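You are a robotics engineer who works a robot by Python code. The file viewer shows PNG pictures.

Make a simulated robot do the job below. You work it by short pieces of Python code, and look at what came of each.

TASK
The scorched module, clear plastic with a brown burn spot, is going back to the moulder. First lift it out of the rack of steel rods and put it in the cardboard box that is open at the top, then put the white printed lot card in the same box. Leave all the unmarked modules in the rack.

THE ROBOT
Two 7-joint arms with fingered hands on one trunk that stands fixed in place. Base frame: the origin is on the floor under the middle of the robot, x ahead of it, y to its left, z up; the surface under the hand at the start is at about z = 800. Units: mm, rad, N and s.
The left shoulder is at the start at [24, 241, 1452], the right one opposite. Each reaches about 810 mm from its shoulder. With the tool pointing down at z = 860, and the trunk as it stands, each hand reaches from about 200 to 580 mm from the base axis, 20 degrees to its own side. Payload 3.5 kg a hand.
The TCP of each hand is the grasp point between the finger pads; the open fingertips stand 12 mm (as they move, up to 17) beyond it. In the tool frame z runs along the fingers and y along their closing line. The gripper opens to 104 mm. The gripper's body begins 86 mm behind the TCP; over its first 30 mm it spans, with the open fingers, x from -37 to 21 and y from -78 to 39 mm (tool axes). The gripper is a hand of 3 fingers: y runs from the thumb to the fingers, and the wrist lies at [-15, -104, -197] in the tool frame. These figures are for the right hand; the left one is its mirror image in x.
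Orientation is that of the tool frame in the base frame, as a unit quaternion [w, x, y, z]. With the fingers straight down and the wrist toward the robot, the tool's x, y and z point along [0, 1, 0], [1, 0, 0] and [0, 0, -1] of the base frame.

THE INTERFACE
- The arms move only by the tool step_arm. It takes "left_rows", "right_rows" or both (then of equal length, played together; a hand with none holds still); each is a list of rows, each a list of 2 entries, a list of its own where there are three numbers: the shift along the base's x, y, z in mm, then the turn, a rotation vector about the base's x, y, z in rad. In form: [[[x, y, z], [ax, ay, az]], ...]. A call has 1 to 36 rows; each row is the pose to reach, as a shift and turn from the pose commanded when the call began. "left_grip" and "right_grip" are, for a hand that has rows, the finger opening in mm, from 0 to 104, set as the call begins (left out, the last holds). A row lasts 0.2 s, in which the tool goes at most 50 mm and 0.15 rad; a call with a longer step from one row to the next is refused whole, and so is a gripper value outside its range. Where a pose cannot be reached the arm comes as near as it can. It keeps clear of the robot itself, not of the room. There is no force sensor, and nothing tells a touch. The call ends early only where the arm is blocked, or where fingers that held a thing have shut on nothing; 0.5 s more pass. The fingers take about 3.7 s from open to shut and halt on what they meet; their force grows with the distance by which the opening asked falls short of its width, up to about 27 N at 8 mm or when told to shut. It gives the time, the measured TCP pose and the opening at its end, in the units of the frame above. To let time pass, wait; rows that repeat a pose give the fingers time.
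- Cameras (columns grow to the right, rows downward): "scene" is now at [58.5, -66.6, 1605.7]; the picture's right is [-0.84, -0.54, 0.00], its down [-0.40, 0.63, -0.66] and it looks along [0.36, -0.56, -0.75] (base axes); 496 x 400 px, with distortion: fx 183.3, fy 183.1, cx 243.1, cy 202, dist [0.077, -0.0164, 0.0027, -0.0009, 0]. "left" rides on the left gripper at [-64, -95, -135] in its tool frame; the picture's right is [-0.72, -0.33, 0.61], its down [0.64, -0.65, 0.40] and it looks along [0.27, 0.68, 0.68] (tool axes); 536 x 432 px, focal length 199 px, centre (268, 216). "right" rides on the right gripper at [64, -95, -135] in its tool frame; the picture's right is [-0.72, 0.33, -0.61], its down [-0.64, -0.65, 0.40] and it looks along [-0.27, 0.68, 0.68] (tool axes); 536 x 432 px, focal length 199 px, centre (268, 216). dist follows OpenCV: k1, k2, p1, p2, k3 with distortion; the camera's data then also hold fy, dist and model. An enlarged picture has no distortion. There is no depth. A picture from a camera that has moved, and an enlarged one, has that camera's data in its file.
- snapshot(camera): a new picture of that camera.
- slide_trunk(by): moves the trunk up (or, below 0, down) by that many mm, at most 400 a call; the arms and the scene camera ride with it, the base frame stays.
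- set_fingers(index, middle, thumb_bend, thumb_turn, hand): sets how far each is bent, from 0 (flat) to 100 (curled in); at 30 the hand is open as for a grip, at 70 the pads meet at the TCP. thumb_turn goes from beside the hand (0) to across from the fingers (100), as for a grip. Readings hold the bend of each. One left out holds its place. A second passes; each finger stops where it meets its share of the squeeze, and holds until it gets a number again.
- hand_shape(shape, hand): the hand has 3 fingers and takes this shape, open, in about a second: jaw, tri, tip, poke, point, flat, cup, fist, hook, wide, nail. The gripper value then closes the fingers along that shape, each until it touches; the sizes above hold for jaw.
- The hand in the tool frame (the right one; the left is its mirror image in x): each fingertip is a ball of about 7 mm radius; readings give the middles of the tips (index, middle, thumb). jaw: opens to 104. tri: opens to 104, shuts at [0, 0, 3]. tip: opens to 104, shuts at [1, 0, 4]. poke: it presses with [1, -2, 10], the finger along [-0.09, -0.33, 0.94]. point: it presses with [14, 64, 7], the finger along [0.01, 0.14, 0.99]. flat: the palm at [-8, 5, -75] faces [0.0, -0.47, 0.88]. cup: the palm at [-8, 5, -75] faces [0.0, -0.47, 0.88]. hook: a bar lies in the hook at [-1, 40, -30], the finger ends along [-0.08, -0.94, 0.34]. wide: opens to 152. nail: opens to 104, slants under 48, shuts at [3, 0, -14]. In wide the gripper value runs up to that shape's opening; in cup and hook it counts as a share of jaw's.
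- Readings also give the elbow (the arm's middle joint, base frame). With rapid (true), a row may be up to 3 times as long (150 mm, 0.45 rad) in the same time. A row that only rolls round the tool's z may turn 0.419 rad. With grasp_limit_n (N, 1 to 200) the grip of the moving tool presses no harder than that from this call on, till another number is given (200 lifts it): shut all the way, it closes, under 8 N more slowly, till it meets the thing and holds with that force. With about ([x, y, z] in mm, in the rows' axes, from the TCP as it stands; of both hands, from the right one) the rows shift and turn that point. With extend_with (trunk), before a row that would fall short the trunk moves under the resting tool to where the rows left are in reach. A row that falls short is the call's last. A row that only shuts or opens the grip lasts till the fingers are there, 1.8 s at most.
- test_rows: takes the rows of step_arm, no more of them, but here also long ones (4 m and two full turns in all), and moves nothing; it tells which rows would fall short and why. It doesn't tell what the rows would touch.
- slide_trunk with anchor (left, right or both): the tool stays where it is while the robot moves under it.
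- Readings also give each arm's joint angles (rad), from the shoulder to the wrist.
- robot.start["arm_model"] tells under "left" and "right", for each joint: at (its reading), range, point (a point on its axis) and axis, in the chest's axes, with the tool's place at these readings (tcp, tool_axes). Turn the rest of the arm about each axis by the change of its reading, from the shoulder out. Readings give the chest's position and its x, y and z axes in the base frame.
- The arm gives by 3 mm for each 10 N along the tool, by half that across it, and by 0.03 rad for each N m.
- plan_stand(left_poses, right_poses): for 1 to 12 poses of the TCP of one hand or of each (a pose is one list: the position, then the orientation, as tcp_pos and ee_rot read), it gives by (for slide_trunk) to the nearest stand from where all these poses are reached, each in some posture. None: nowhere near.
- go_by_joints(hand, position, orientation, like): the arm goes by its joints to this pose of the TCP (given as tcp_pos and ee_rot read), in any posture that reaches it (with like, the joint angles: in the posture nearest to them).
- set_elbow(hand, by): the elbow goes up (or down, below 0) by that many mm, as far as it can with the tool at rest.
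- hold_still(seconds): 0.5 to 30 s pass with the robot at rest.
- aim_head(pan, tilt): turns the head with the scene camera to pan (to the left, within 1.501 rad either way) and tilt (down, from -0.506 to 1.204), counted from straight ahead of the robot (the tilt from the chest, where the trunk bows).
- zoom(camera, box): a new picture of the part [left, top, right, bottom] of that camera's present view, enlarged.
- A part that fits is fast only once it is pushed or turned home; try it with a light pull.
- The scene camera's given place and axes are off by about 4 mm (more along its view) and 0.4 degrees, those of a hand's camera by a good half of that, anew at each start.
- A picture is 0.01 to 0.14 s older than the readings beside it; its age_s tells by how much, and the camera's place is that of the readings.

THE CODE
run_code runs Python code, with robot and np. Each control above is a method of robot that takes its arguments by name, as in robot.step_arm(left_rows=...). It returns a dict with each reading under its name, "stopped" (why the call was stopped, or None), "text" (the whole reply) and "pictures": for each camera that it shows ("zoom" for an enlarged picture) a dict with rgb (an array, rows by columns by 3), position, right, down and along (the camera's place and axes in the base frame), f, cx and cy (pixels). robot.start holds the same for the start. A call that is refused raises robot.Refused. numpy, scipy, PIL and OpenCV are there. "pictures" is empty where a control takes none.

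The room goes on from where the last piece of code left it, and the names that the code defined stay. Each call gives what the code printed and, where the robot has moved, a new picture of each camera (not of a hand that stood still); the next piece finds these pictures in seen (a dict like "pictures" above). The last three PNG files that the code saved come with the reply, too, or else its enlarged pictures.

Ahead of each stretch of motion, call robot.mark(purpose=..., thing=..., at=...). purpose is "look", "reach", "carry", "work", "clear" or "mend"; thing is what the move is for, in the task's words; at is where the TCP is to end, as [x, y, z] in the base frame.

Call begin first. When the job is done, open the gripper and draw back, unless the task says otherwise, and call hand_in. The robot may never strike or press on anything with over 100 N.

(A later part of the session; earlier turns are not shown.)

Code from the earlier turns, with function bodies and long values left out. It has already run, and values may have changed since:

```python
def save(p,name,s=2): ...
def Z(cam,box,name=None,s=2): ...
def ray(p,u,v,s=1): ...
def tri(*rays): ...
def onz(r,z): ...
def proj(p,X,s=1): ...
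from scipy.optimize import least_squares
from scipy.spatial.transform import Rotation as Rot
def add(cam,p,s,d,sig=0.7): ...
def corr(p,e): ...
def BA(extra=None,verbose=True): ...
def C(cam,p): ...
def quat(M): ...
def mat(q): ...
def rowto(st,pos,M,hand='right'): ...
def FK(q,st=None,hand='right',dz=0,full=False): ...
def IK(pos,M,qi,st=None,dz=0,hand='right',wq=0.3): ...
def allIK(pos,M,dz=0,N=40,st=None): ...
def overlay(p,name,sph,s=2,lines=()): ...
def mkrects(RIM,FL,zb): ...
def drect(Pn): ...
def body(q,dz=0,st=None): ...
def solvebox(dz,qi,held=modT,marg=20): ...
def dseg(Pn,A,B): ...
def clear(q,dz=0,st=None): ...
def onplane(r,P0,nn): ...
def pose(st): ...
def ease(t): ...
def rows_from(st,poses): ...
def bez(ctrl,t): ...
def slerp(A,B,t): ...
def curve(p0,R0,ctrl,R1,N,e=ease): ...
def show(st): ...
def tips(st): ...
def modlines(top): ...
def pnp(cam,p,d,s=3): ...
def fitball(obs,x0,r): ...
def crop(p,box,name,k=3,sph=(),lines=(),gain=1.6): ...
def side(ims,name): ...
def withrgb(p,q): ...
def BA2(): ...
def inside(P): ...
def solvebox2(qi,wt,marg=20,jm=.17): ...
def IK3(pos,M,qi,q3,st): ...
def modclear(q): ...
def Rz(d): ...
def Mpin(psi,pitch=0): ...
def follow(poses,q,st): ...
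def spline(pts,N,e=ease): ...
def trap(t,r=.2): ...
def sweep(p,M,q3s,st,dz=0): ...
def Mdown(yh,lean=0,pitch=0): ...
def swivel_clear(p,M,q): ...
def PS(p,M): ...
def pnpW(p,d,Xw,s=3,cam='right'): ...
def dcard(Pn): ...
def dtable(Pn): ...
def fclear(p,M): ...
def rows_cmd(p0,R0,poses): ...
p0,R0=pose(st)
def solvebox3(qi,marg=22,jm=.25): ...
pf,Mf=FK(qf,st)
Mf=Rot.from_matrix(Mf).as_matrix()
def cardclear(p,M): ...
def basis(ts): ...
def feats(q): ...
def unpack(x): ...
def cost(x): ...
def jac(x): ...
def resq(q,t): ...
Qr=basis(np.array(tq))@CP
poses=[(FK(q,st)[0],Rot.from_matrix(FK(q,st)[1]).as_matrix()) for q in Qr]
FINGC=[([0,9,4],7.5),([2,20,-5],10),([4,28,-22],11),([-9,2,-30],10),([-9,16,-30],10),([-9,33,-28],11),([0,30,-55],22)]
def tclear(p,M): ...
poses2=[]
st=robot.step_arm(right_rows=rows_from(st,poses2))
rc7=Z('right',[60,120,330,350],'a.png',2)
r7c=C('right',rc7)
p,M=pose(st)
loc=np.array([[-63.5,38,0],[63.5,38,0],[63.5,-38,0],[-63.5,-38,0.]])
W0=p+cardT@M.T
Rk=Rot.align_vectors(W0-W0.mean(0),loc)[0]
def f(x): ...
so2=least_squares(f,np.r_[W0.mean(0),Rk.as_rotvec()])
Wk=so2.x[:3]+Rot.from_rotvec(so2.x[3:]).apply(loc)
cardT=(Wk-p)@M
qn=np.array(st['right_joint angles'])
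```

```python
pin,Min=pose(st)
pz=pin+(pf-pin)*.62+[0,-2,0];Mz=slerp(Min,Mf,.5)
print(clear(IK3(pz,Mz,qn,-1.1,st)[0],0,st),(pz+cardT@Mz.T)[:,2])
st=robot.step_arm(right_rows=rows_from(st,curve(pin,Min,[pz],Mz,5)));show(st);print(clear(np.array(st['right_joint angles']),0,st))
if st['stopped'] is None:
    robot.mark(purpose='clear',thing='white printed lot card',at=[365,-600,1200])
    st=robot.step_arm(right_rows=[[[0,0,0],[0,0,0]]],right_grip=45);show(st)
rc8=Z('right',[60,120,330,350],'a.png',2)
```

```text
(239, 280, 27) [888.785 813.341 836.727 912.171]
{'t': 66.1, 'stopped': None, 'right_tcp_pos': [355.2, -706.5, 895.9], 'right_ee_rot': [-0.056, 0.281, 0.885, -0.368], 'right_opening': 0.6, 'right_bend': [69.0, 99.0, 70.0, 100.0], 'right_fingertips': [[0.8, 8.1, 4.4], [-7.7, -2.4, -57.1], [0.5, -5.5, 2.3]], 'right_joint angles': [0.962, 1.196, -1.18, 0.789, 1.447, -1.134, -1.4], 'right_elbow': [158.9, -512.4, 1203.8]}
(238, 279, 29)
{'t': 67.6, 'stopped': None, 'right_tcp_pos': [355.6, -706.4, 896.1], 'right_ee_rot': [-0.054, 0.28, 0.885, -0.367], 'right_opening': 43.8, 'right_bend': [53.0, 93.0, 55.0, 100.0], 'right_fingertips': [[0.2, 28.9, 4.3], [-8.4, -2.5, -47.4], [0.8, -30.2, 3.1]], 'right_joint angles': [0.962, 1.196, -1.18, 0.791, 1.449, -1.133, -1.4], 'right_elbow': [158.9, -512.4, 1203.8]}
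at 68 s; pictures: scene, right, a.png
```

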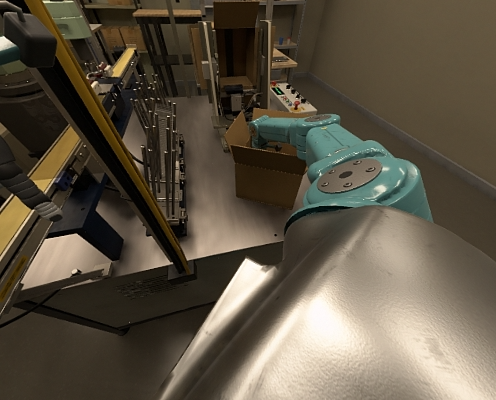

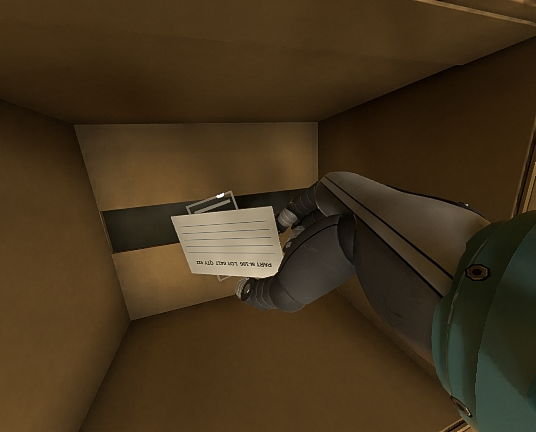

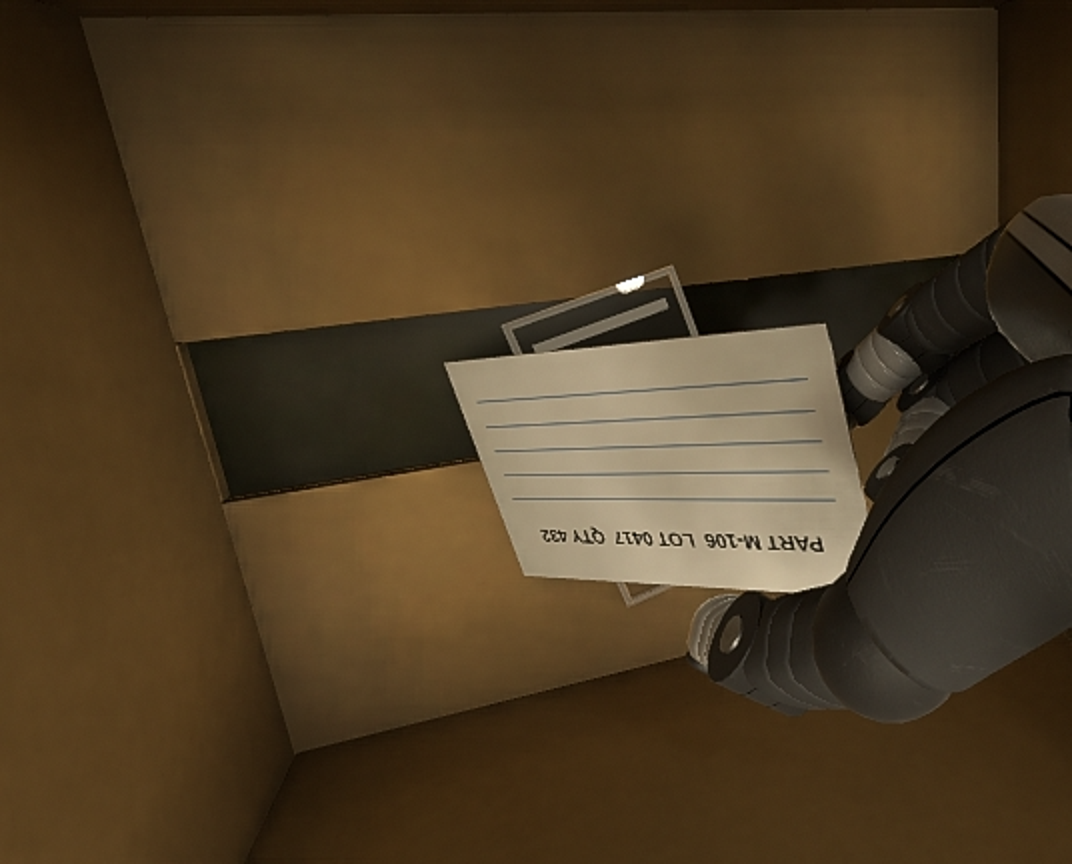

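```python
p,M=pose(st);qn=np.array(st['right_joint angles'])
d=np.array([14,-2,2.])
cl_=clear(IK3(p+d,M,qn,qn[2],st)[0],0,st);print(cl_)
assert cl_[2]>20
st=robot.step_arm(right_rows=[[list(map(float,d*ease(t))),[0,0,0]] for t in np.arange(1,9)/8],right_grip=104);show(st)
rc9=Z('right',[60,120,330,350],'a.png',2)
```

```text
(229, 269, 25)
{'t': 70.7, 'stopped': None, 'right_tcp_pos': [369.7, -709.3, 900.6], 'right_ee_rot': [-0.055, 0.28, 0.885, -0.367], 'right_opening': 95.9, 'right_bend': [31.0, 93.0, 34.0, 98.0], 'right_fingertips': [[-0.7, 57.6, 2.6], [-8.4, -2.5, -47.4], [0.3, -60.6, 1.2]], 'right_joint angles': [1.018, 1.124, -1.173, 0.665, 1.424, -1.161, -1.459], 'right_elbow': [180.4, -500.3, 1200.1]}
at 71 s; pictures: scene, right, a.png
```

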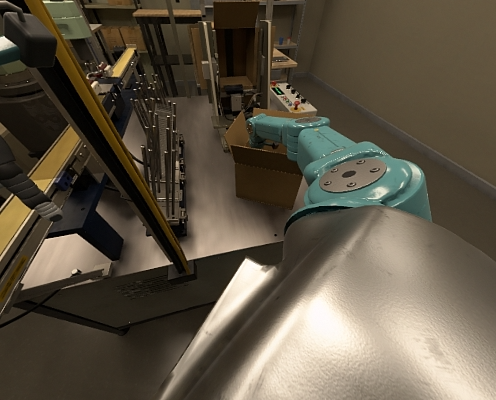

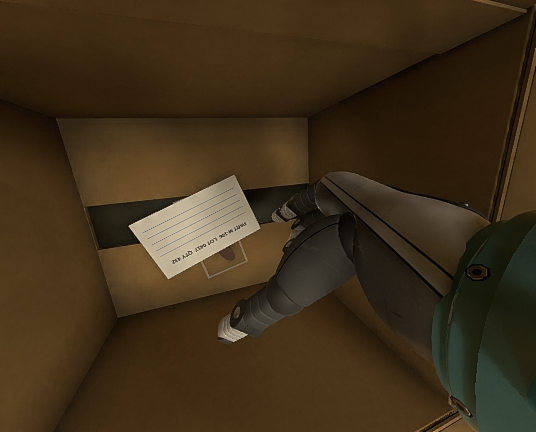

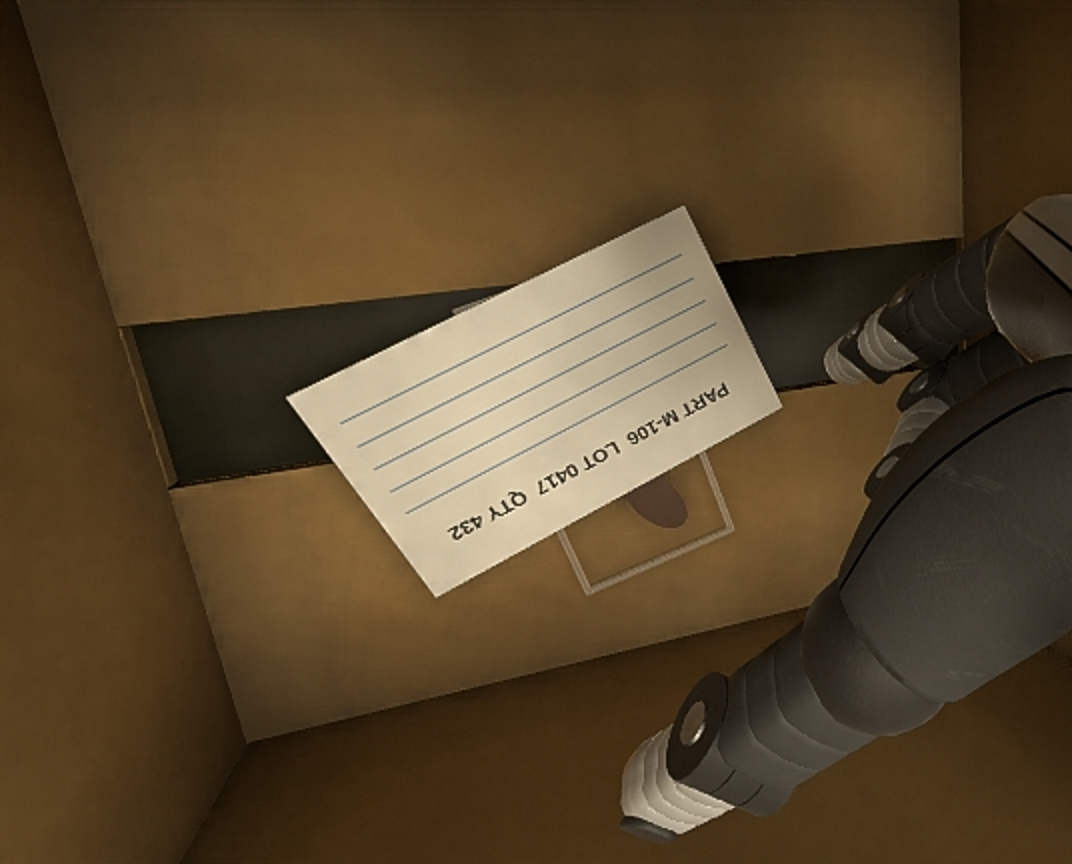

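```python
p,M=pose(st);qn=np.array(st['right_joint angles'])
pe=np.array([350,-690,1190.])
poses=curve(p,M,[p+[-12,0,130],pe],slerp(M,Mdown(30,10,20),.6),13)
cm=np.array([clear(q,0,st) for q,e in follow(poses,qn,st)]);print(cm.T)
rows=rows_from(st,poses);tx=robot.test_rows(right_rows=rows)['text'];print(tx)
if 'every row' in tx and cm.min()>20:
    robot.mark(purpose='clear',thing='cardboard box',at=list(map(float,pe)))
    st=robot.step_arm(right_rows=rows);show(st)
    Z('right',[20,120,260,340],'a.png',2);Z('scene',[215,90,335,215],'b.png',2);Z('scene',[125,72,205,160],'c.png',2)
```

```text
[[229 230 232 237 245 257 255 251 251 253 254 255 256]
 [270 275 281 288 294 299 302 304 303 301 297 294 293]
 [ 26  27  28  33  41  54  57  70  82  92 100 106 108]]
every row is in reach
right fingertips at the last pose, as now bent (base frame): [[389.0, -661.0, 1157.0], [367.0, -676.0, 1231.0], [309.0, -723.0, 1216.0]]
{'t': 76.1, 'stopped': None, 'right_tcp_pos': [350.5, -689.9, 1188.8], 'right_ee_rot': [-0.031, 0.402, 0.876, -0.264], 'right_opening': 95.9, 'right_bend': [31.0, 93.0, 34.0, 98.0], 'right_fingertips': [[-0.7, 57.6, 2.6], [-8.4, -2.5, -47.4], [0.3, -60.6, 1.2]], 'right_joint angles': [1.522, 1.365, -0.841, 0.991, 1.255, -1.862, -1.215], 'right_elbow': [131.1, -530.0, 1291.5]}
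at 77 s; pictures: scene, right, a.png, b.png, c.png
```

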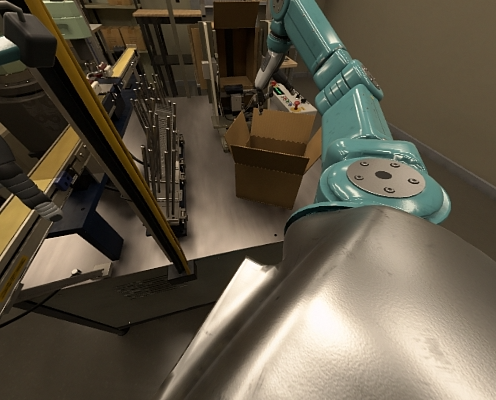

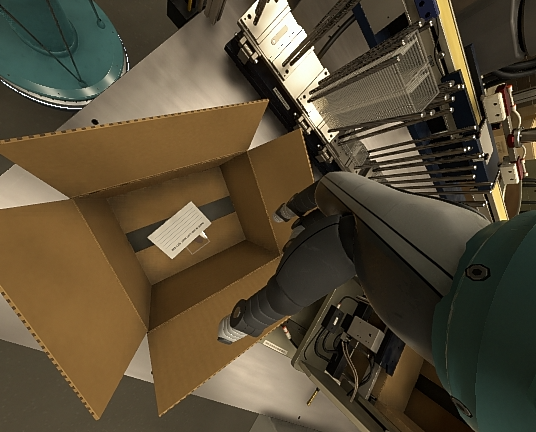

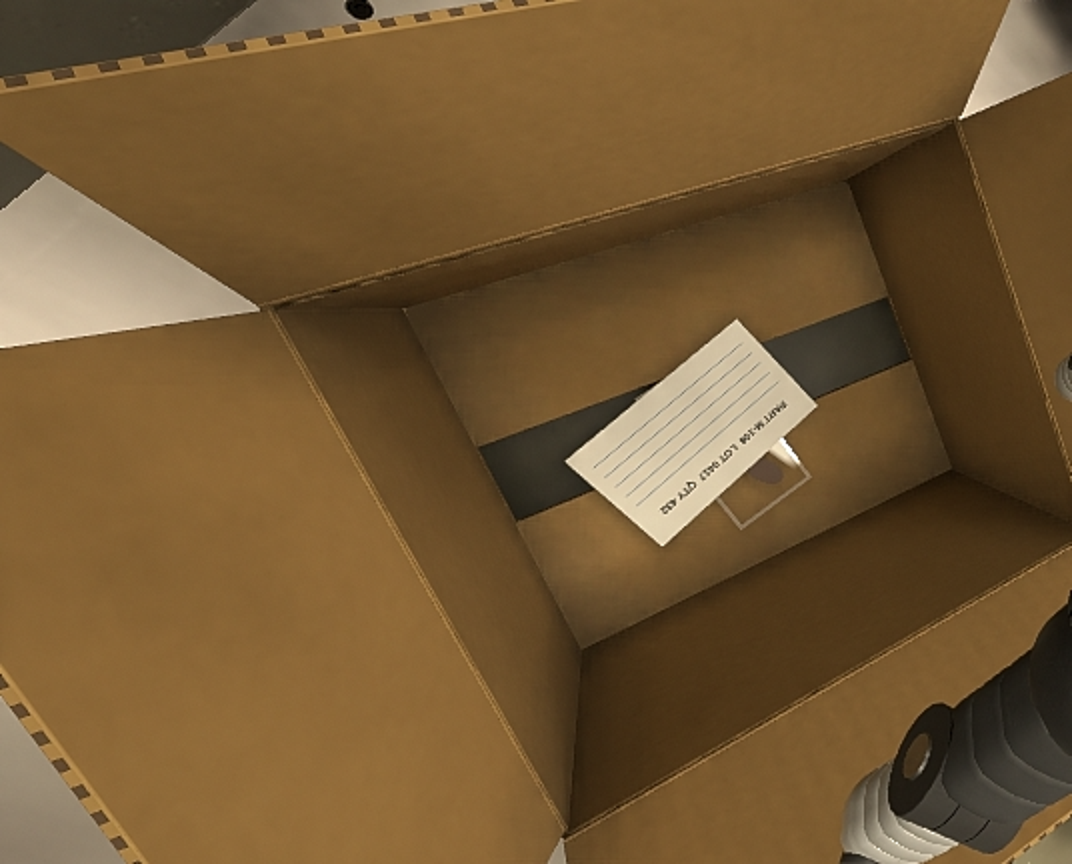

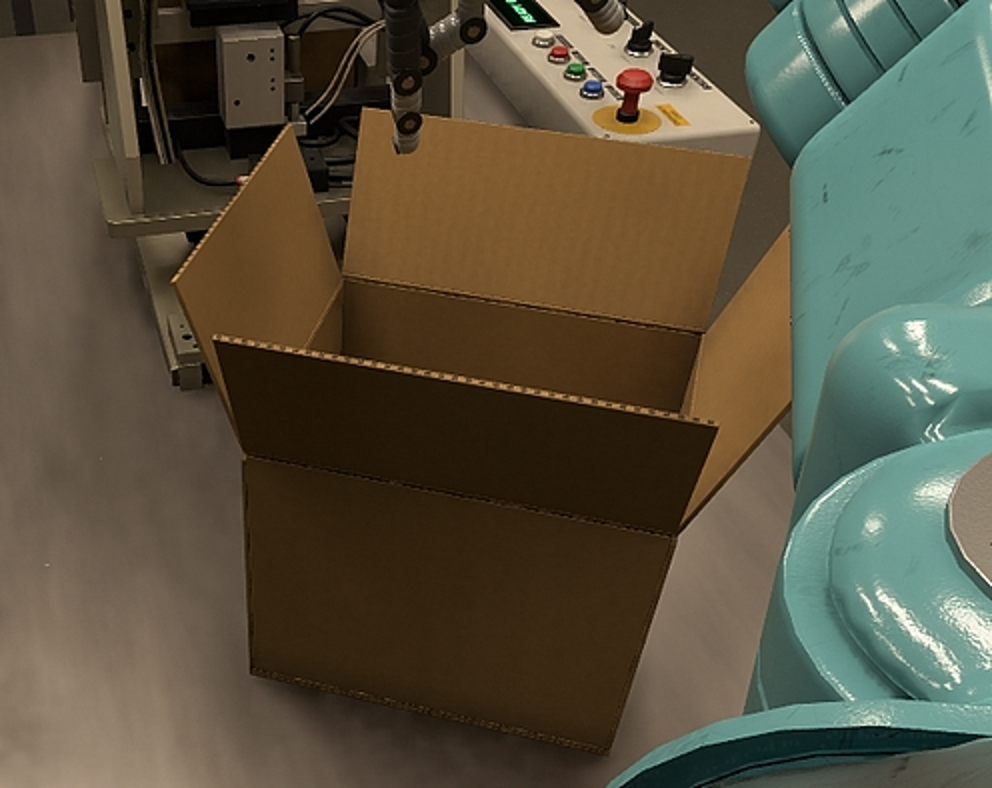

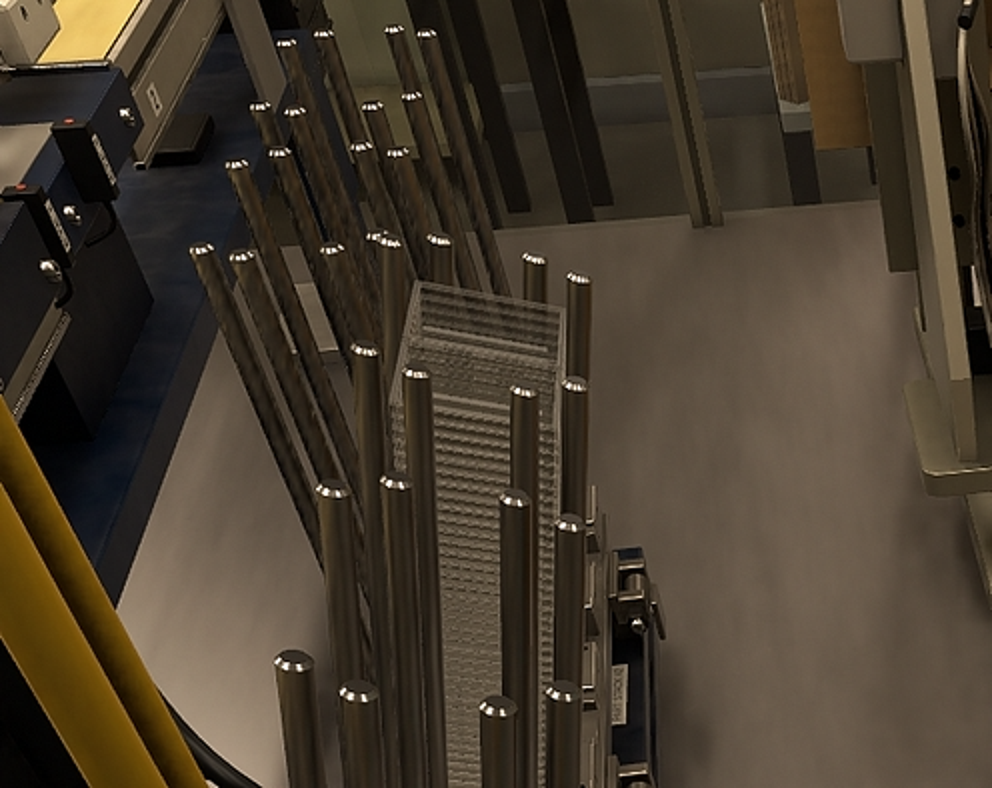

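Request:
hand_in()

```text
Handed in.
```

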